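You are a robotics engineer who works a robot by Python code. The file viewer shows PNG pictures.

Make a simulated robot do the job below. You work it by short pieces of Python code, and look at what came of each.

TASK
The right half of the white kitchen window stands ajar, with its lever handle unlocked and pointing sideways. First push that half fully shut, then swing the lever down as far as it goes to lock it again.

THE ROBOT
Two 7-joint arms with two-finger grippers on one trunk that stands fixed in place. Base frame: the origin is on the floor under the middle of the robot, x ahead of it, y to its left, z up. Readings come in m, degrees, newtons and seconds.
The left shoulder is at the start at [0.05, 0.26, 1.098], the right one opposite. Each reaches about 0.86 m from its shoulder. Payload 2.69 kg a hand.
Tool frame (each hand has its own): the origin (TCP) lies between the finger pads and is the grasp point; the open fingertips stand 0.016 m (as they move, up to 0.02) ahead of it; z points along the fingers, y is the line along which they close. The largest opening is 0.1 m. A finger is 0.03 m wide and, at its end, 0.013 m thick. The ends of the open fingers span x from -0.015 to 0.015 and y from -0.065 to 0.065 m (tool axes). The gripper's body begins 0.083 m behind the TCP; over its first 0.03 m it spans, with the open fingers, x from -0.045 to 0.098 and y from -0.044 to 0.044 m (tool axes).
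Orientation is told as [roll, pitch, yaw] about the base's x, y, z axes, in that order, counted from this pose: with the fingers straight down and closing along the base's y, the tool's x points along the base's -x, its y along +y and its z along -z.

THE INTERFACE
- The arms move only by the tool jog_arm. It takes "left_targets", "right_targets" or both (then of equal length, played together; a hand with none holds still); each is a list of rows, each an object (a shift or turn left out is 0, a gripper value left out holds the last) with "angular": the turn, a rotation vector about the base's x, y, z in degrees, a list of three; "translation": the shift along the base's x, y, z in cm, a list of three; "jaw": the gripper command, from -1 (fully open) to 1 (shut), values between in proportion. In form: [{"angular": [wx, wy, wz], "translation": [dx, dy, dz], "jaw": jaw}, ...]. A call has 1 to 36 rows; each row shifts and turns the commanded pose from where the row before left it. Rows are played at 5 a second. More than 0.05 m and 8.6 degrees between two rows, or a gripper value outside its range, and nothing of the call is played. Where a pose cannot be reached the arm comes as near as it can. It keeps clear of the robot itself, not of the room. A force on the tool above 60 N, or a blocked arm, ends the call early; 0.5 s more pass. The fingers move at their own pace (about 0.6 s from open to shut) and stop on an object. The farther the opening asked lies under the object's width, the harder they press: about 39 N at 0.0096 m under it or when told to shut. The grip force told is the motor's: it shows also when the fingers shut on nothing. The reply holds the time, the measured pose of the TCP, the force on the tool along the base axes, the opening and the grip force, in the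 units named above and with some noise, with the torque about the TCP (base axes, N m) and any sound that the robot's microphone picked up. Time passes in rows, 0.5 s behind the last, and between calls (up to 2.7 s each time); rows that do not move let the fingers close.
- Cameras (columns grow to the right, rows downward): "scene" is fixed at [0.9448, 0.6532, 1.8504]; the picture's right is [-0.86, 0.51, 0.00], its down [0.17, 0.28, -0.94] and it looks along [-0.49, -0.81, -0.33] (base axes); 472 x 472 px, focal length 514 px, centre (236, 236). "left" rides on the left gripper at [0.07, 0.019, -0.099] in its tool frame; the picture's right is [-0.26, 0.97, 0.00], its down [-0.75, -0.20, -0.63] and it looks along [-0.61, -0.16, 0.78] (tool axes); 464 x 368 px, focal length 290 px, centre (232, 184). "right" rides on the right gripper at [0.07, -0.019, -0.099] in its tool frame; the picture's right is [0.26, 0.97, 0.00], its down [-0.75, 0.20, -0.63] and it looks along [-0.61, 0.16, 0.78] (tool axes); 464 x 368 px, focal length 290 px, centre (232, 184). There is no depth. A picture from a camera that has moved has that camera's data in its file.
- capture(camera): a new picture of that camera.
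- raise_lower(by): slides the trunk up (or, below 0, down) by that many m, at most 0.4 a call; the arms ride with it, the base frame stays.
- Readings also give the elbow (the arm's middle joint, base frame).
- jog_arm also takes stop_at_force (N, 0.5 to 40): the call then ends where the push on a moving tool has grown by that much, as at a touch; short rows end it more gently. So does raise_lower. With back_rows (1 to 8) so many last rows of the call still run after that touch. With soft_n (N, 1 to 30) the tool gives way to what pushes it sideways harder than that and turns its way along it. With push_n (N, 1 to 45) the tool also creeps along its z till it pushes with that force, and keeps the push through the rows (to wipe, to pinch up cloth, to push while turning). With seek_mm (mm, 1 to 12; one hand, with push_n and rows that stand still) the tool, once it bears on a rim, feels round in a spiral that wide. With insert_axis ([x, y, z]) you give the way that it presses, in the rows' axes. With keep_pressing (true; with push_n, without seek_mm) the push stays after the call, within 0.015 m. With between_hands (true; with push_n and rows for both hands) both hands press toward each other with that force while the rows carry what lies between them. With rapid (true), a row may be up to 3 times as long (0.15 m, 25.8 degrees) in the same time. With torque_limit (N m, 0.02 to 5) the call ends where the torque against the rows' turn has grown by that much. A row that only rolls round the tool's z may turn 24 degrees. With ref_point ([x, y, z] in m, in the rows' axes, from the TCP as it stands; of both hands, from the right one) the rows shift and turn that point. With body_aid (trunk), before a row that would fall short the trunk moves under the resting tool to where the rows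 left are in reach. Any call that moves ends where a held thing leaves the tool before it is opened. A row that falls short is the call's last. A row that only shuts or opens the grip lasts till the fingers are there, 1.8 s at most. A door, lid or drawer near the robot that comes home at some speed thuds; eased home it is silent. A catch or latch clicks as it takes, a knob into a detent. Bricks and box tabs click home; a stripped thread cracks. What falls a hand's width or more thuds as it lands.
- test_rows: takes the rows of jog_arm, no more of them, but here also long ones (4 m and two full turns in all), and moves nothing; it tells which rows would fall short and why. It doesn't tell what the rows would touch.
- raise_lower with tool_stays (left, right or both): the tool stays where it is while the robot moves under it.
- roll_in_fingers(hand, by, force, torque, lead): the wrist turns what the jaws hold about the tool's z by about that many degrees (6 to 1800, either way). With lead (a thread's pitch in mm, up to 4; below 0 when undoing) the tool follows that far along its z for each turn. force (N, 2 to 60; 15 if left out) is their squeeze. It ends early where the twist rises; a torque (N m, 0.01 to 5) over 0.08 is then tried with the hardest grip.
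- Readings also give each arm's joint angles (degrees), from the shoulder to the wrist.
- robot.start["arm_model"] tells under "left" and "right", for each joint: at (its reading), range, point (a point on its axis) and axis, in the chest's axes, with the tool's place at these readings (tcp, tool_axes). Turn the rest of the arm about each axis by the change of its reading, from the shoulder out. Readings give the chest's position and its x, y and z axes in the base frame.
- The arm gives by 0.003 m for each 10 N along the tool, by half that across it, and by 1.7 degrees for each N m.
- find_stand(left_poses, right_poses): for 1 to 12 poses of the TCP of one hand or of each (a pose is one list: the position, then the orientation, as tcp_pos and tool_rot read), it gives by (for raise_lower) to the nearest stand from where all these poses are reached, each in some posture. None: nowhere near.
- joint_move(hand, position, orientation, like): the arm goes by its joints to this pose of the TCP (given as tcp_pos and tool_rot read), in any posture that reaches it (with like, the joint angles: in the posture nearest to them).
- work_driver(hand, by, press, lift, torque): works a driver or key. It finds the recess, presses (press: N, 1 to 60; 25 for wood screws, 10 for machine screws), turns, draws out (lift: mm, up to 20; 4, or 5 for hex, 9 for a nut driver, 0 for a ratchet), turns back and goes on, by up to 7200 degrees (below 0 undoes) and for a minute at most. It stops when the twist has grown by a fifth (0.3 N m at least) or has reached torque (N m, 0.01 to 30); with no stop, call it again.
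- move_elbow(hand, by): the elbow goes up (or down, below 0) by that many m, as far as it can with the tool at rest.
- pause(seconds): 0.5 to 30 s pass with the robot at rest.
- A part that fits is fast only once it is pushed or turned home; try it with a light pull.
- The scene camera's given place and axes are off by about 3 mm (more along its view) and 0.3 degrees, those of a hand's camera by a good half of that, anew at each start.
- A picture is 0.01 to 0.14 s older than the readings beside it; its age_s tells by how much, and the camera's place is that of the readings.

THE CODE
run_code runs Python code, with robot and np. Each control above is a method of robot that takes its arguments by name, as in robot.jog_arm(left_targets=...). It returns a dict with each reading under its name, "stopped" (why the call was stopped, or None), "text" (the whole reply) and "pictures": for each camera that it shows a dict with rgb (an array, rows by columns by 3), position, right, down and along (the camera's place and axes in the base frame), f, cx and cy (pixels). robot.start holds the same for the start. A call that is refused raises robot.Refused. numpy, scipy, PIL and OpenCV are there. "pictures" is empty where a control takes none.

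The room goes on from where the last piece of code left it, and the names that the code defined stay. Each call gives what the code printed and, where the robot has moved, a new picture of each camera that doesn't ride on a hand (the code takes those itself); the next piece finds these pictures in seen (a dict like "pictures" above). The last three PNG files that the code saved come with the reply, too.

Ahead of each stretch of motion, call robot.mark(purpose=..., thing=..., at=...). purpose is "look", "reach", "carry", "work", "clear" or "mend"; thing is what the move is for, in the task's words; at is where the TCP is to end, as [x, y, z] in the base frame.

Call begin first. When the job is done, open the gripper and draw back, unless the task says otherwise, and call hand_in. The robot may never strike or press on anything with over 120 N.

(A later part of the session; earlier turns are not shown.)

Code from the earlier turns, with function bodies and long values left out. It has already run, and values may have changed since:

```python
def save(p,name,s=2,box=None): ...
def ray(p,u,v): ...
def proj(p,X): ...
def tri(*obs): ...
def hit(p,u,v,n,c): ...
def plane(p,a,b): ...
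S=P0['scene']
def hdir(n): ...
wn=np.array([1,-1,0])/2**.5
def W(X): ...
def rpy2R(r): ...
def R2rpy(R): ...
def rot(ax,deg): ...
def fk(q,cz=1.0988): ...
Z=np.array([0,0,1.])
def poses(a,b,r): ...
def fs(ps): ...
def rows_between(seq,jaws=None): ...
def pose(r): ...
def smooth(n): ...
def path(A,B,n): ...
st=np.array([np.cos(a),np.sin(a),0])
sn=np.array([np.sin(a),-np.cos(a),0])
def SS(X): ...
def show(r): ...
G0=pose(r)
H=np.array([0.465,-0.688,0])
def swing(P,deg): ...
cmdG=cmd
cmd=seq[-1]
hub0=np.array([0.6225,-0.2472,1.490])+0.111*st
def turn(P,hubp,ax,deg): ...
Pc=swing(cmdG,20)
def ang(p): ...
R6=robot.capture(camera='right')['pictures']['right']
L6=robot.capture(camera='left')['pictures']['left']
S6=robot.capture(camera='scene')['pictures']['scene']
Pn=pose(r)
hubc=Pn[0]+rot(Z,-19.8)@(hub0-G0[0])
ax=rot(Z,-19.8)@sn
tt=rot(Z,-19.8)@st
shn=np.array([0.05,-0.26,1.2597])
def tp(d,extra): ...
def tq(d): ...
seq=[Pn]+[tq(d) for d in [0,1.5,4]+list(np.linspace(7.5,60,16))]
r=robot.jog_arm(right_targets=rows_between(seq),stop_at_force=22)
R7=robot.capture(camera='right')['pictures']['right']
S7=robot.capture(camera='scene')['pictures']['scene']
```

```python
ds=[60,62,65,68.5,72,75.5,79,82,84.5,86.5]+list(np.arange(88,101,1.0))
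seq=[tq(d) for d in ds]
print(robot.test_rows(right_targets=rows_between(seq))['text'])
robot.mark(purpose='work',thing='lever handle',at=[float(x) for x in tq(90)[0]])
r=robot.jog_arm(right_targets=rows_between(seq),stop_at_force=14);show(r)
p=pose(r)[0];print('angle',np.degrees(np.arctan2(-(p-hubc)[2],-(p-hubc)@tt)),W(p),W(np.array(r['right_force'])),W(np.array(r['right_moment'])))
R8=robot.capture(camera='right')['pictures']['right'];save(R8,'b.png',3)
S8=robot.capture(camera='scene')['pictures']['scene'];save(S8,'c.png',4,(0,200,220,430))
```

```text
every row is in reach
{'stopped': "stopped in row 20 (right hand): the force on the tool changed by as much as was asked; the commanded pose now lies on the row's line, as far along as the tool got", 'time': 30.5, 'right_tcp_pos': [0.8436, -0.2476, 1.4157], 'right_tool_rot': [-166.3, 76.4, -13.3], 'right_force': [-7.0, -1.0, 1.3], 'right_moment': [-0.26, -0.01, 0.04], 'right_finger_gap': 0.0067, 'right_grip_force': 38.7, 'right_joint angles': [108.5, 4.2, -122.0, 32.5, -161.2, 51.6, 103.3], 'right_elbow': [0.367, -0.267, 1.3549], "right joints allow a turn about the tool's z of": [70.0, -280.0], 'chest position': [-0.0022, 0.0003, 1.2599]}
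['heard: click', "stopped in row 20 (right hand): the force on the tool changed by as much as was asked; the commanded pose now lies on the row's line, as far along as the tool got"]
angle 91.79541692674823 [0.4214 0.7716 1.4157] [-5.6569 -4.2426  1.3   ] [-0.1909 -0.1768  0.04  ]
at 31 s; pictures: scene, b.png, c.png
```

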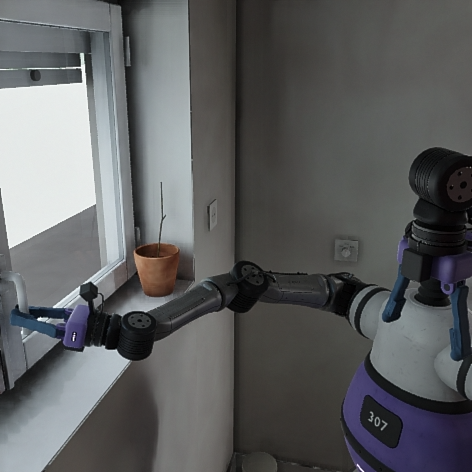

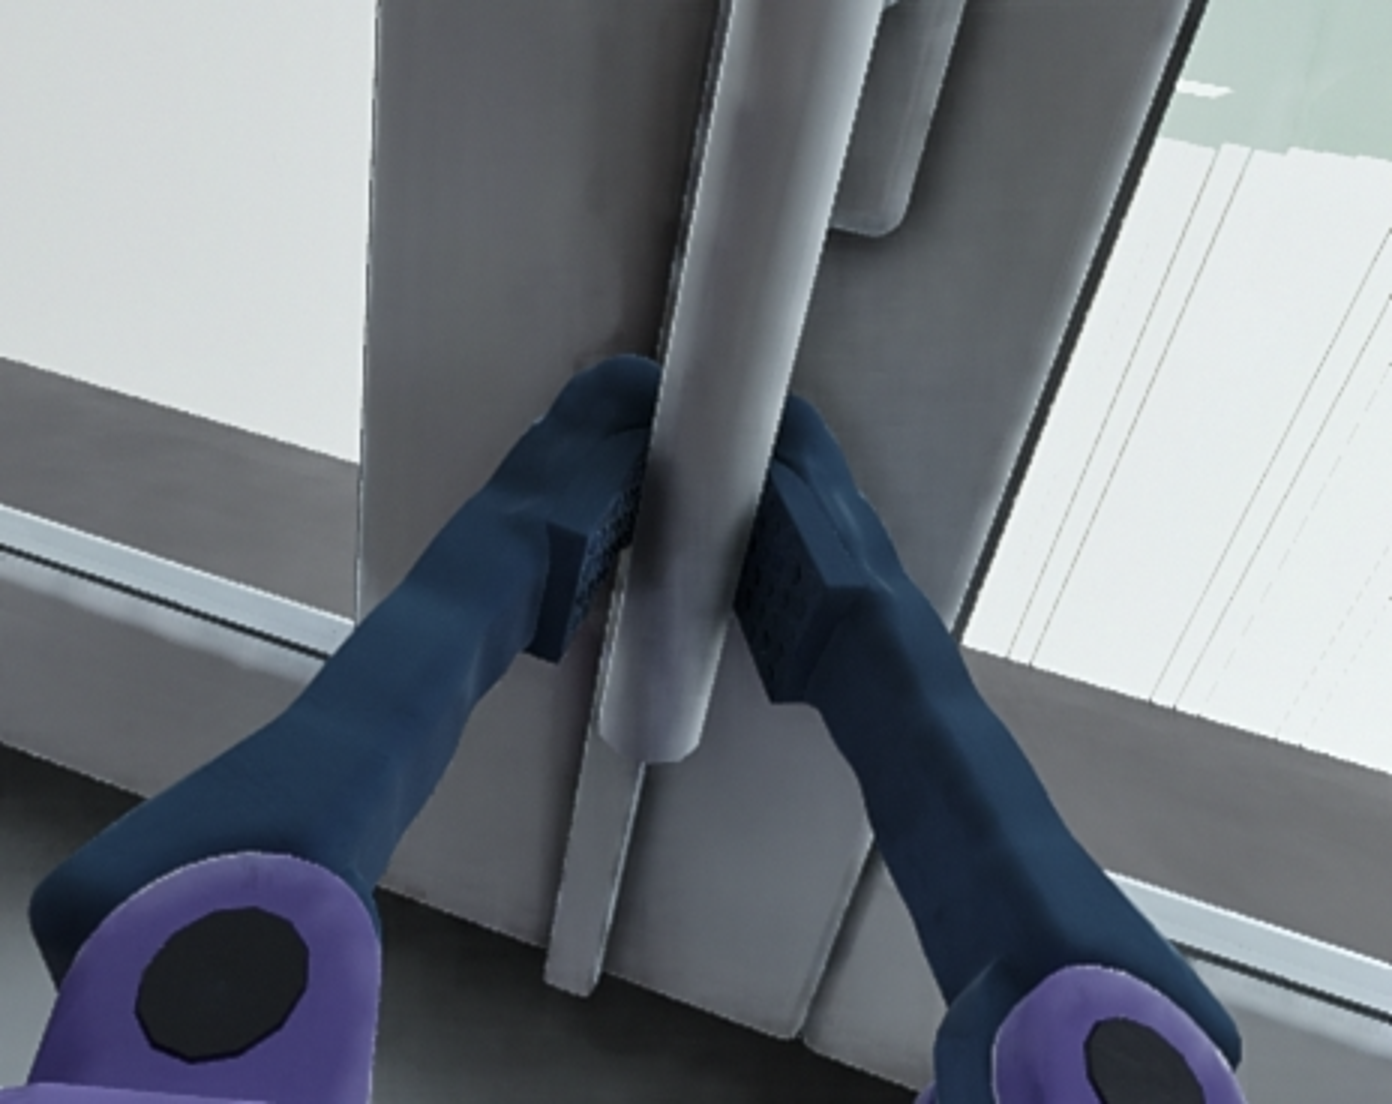

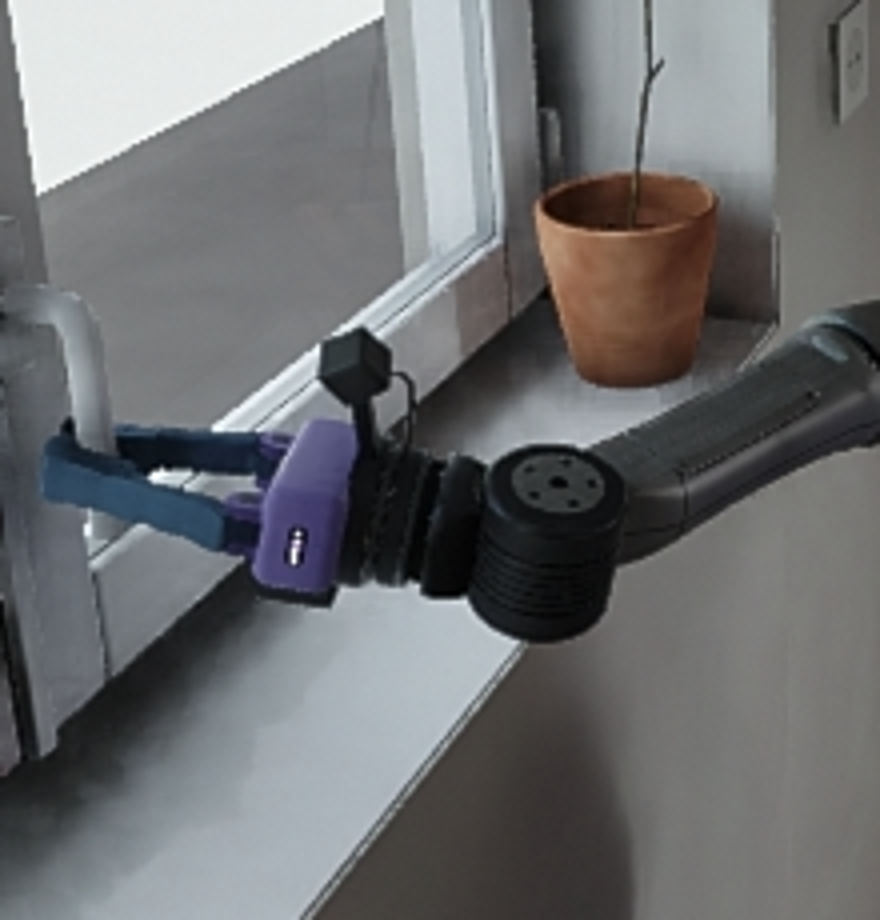

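```python
a=hit(R8,806/3,0,ax,hubc@ax);b=hit(R8,650/3,733/3,ax,hubc@ax);print(W(a),W(b),'lever',np.degrees(np.arctan2(-(b-a)[2],-(b-a)@tt)))
a=hit(R8,1198/3,0,ax,hubc@ax+.047);b=hit(R8,957/3,640/3,ax,hubc@ax+.047);print('stile',np.degrees(np.arctan2(-(b-a)[2],-(b-a)@tt)))
for u,v in [(0,742),(145,797),(380,887),(545,948),(608,972),(790,1037),(915,1088)]: print(W(hit(R8,u/3,v/3,Z,1.265)))
Pe=pose(r)
back=Pe[0]-0.15*Pe[1][:,2]+0.05*Z
seq=path(Pe,(back,Pe[1]),10)
rows=[{'jaw':0.3}]+rows_between(seq,[0.3,0.3,0.3,0.3,0.3,-0.2,-0.7,-1,-1,-1])
print(back,robot.test_rows(right_targets=rows)['text'])
```

```text
[0.4208 0.7698 1.4779] [0.4203 0.7698 1.3791] lever 89.67249057324237
stile 89.57467831375949
[0.6168 0.8166 1.265 ]
[0.5671 0.8168 1.265 ]
[0.4922 0.8168 1.265 ]
[0.4437 0.8174 1.265 ]
[0.4259 0.8174 1.265 ]
[0.3768 0.8186 1.265 ]
[0.3446 0.8177 1.265 ]
[ 0.71392561 -0.18044145  1.43143218] every row is in reach
at 31 s; pictures: scene
```

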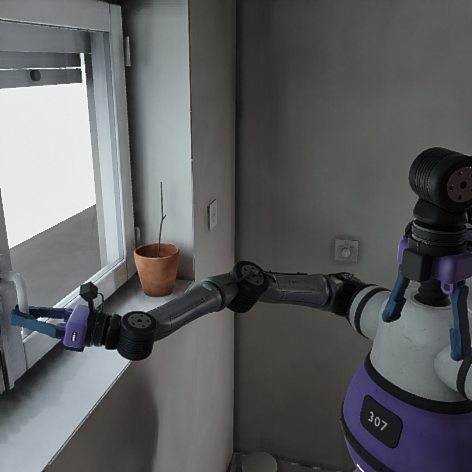

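```python
robot.mark(purpose='clear',thing='lever handle',at=[float(x) for x in back])
r=robot.jog_arm(right_targets=rows);show(r)
R9=robot.capture(camera='right')['pictures']['right'];save(R9,'b.png',3)
S9=robot.capture(camera='scene')['pictures']['scene'];save(S9,'c.png',4,(0,200,220,430))
L9=robot.capture(camera='left')['pictures']['left'];save(L9,'a.png',2)
```

```text
{'stopped': None, 'time': 34.3, 'right_tcp_pos': [0.7148, -0.1811, 1.4299], 'right_tool_rot': [-163.5, 76.5, -10.1], 'right_force': [0.2, -0.1, -0.7], 'right_moment': [0.0, 0.01, -0.03], 'right_finger_gap': 0.1001, 'right_grip_force': 0.1, 'right_joint angles': [123.1, 14.7, -119.4, 77.7, -158.9, 81.1, 106.2], 'right_elbow': [0.3266, -0.3279, 1.4299], "right joints allow a turn about the tool's z of": [70.0, -290.0], 'chest position': [-0.0004, 0.0, 1.2586]}
[]
at 34 s; pictures: scene, b.png, c.png, a.png
```

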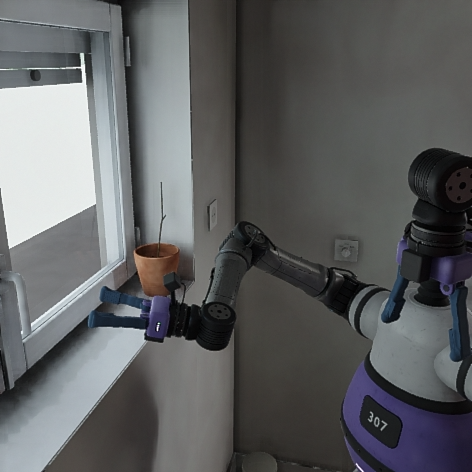

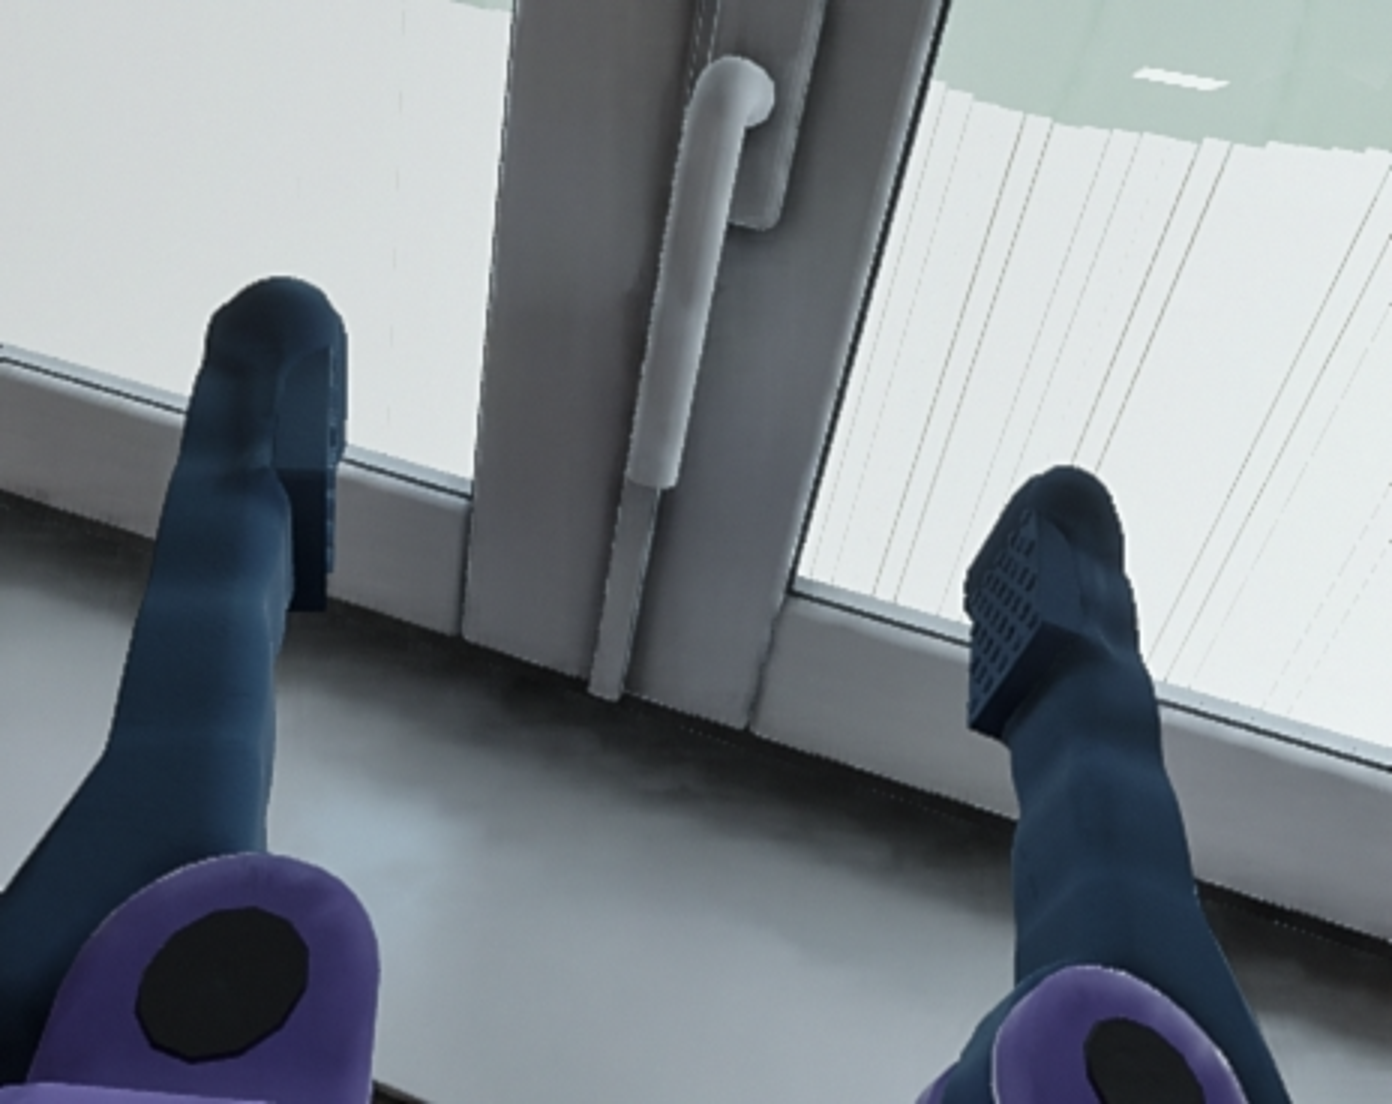

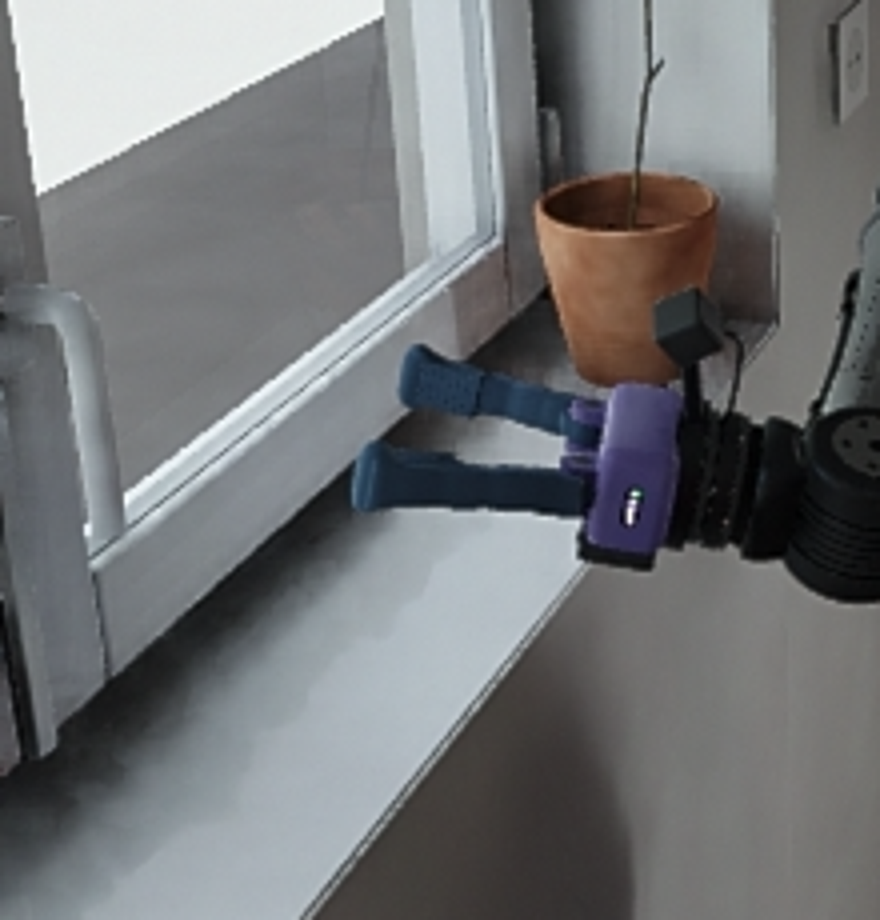

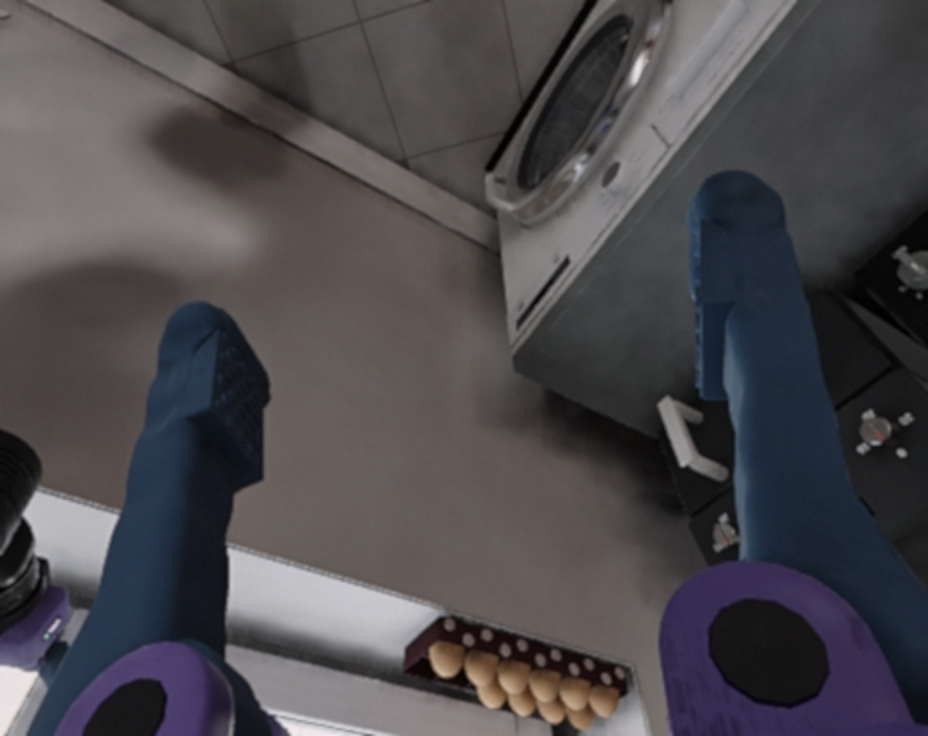

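```python
a=hit(R9,710/3,150/3,ax,hubc@ax);b=hit(R9,652/3,478/3,ax,hubc@ax);print(W(a),W(b),'lever',np.degrees(np.arctan2(-(b-a)[2],-(b-a)@tt)))
a=hit(R9,948/3,0,ax,hubc@ax+.047);b=hit(R9,793/3,590/3,ax,hubc@ax+.047);print('stile',np.degrees(np.arctan2(-(b-a)[2],-(b-a)@tt)))
for u,v in [(0,490),(330,598),(585,678),(628,692),(745,728),(1012,820),(1390,948)]: print(W(hit(R9,u/3,v/3,Z,1.265)))
```

```text
[0.4203 0.7698 1.473 ] [0.4199 0.7698 1.3784] lever 89.76733531414942
stile 89.5021429345499
[0.7414 0.8131 1.265 ]
[0.5646 0.8133 1.265 ]
[0.4447 0.8158 1.265 ]
[0.4255 0.8158 1.265 ]
[0.3749 0.8173 1.265 ]
[0.2666 0.8145 1.265 ]
[0.1321 0.8122 1.265 ]
at 34 s; pictures: none, as the robot has not moved
```

Request:
hand_in()

```text
Handed in.
```

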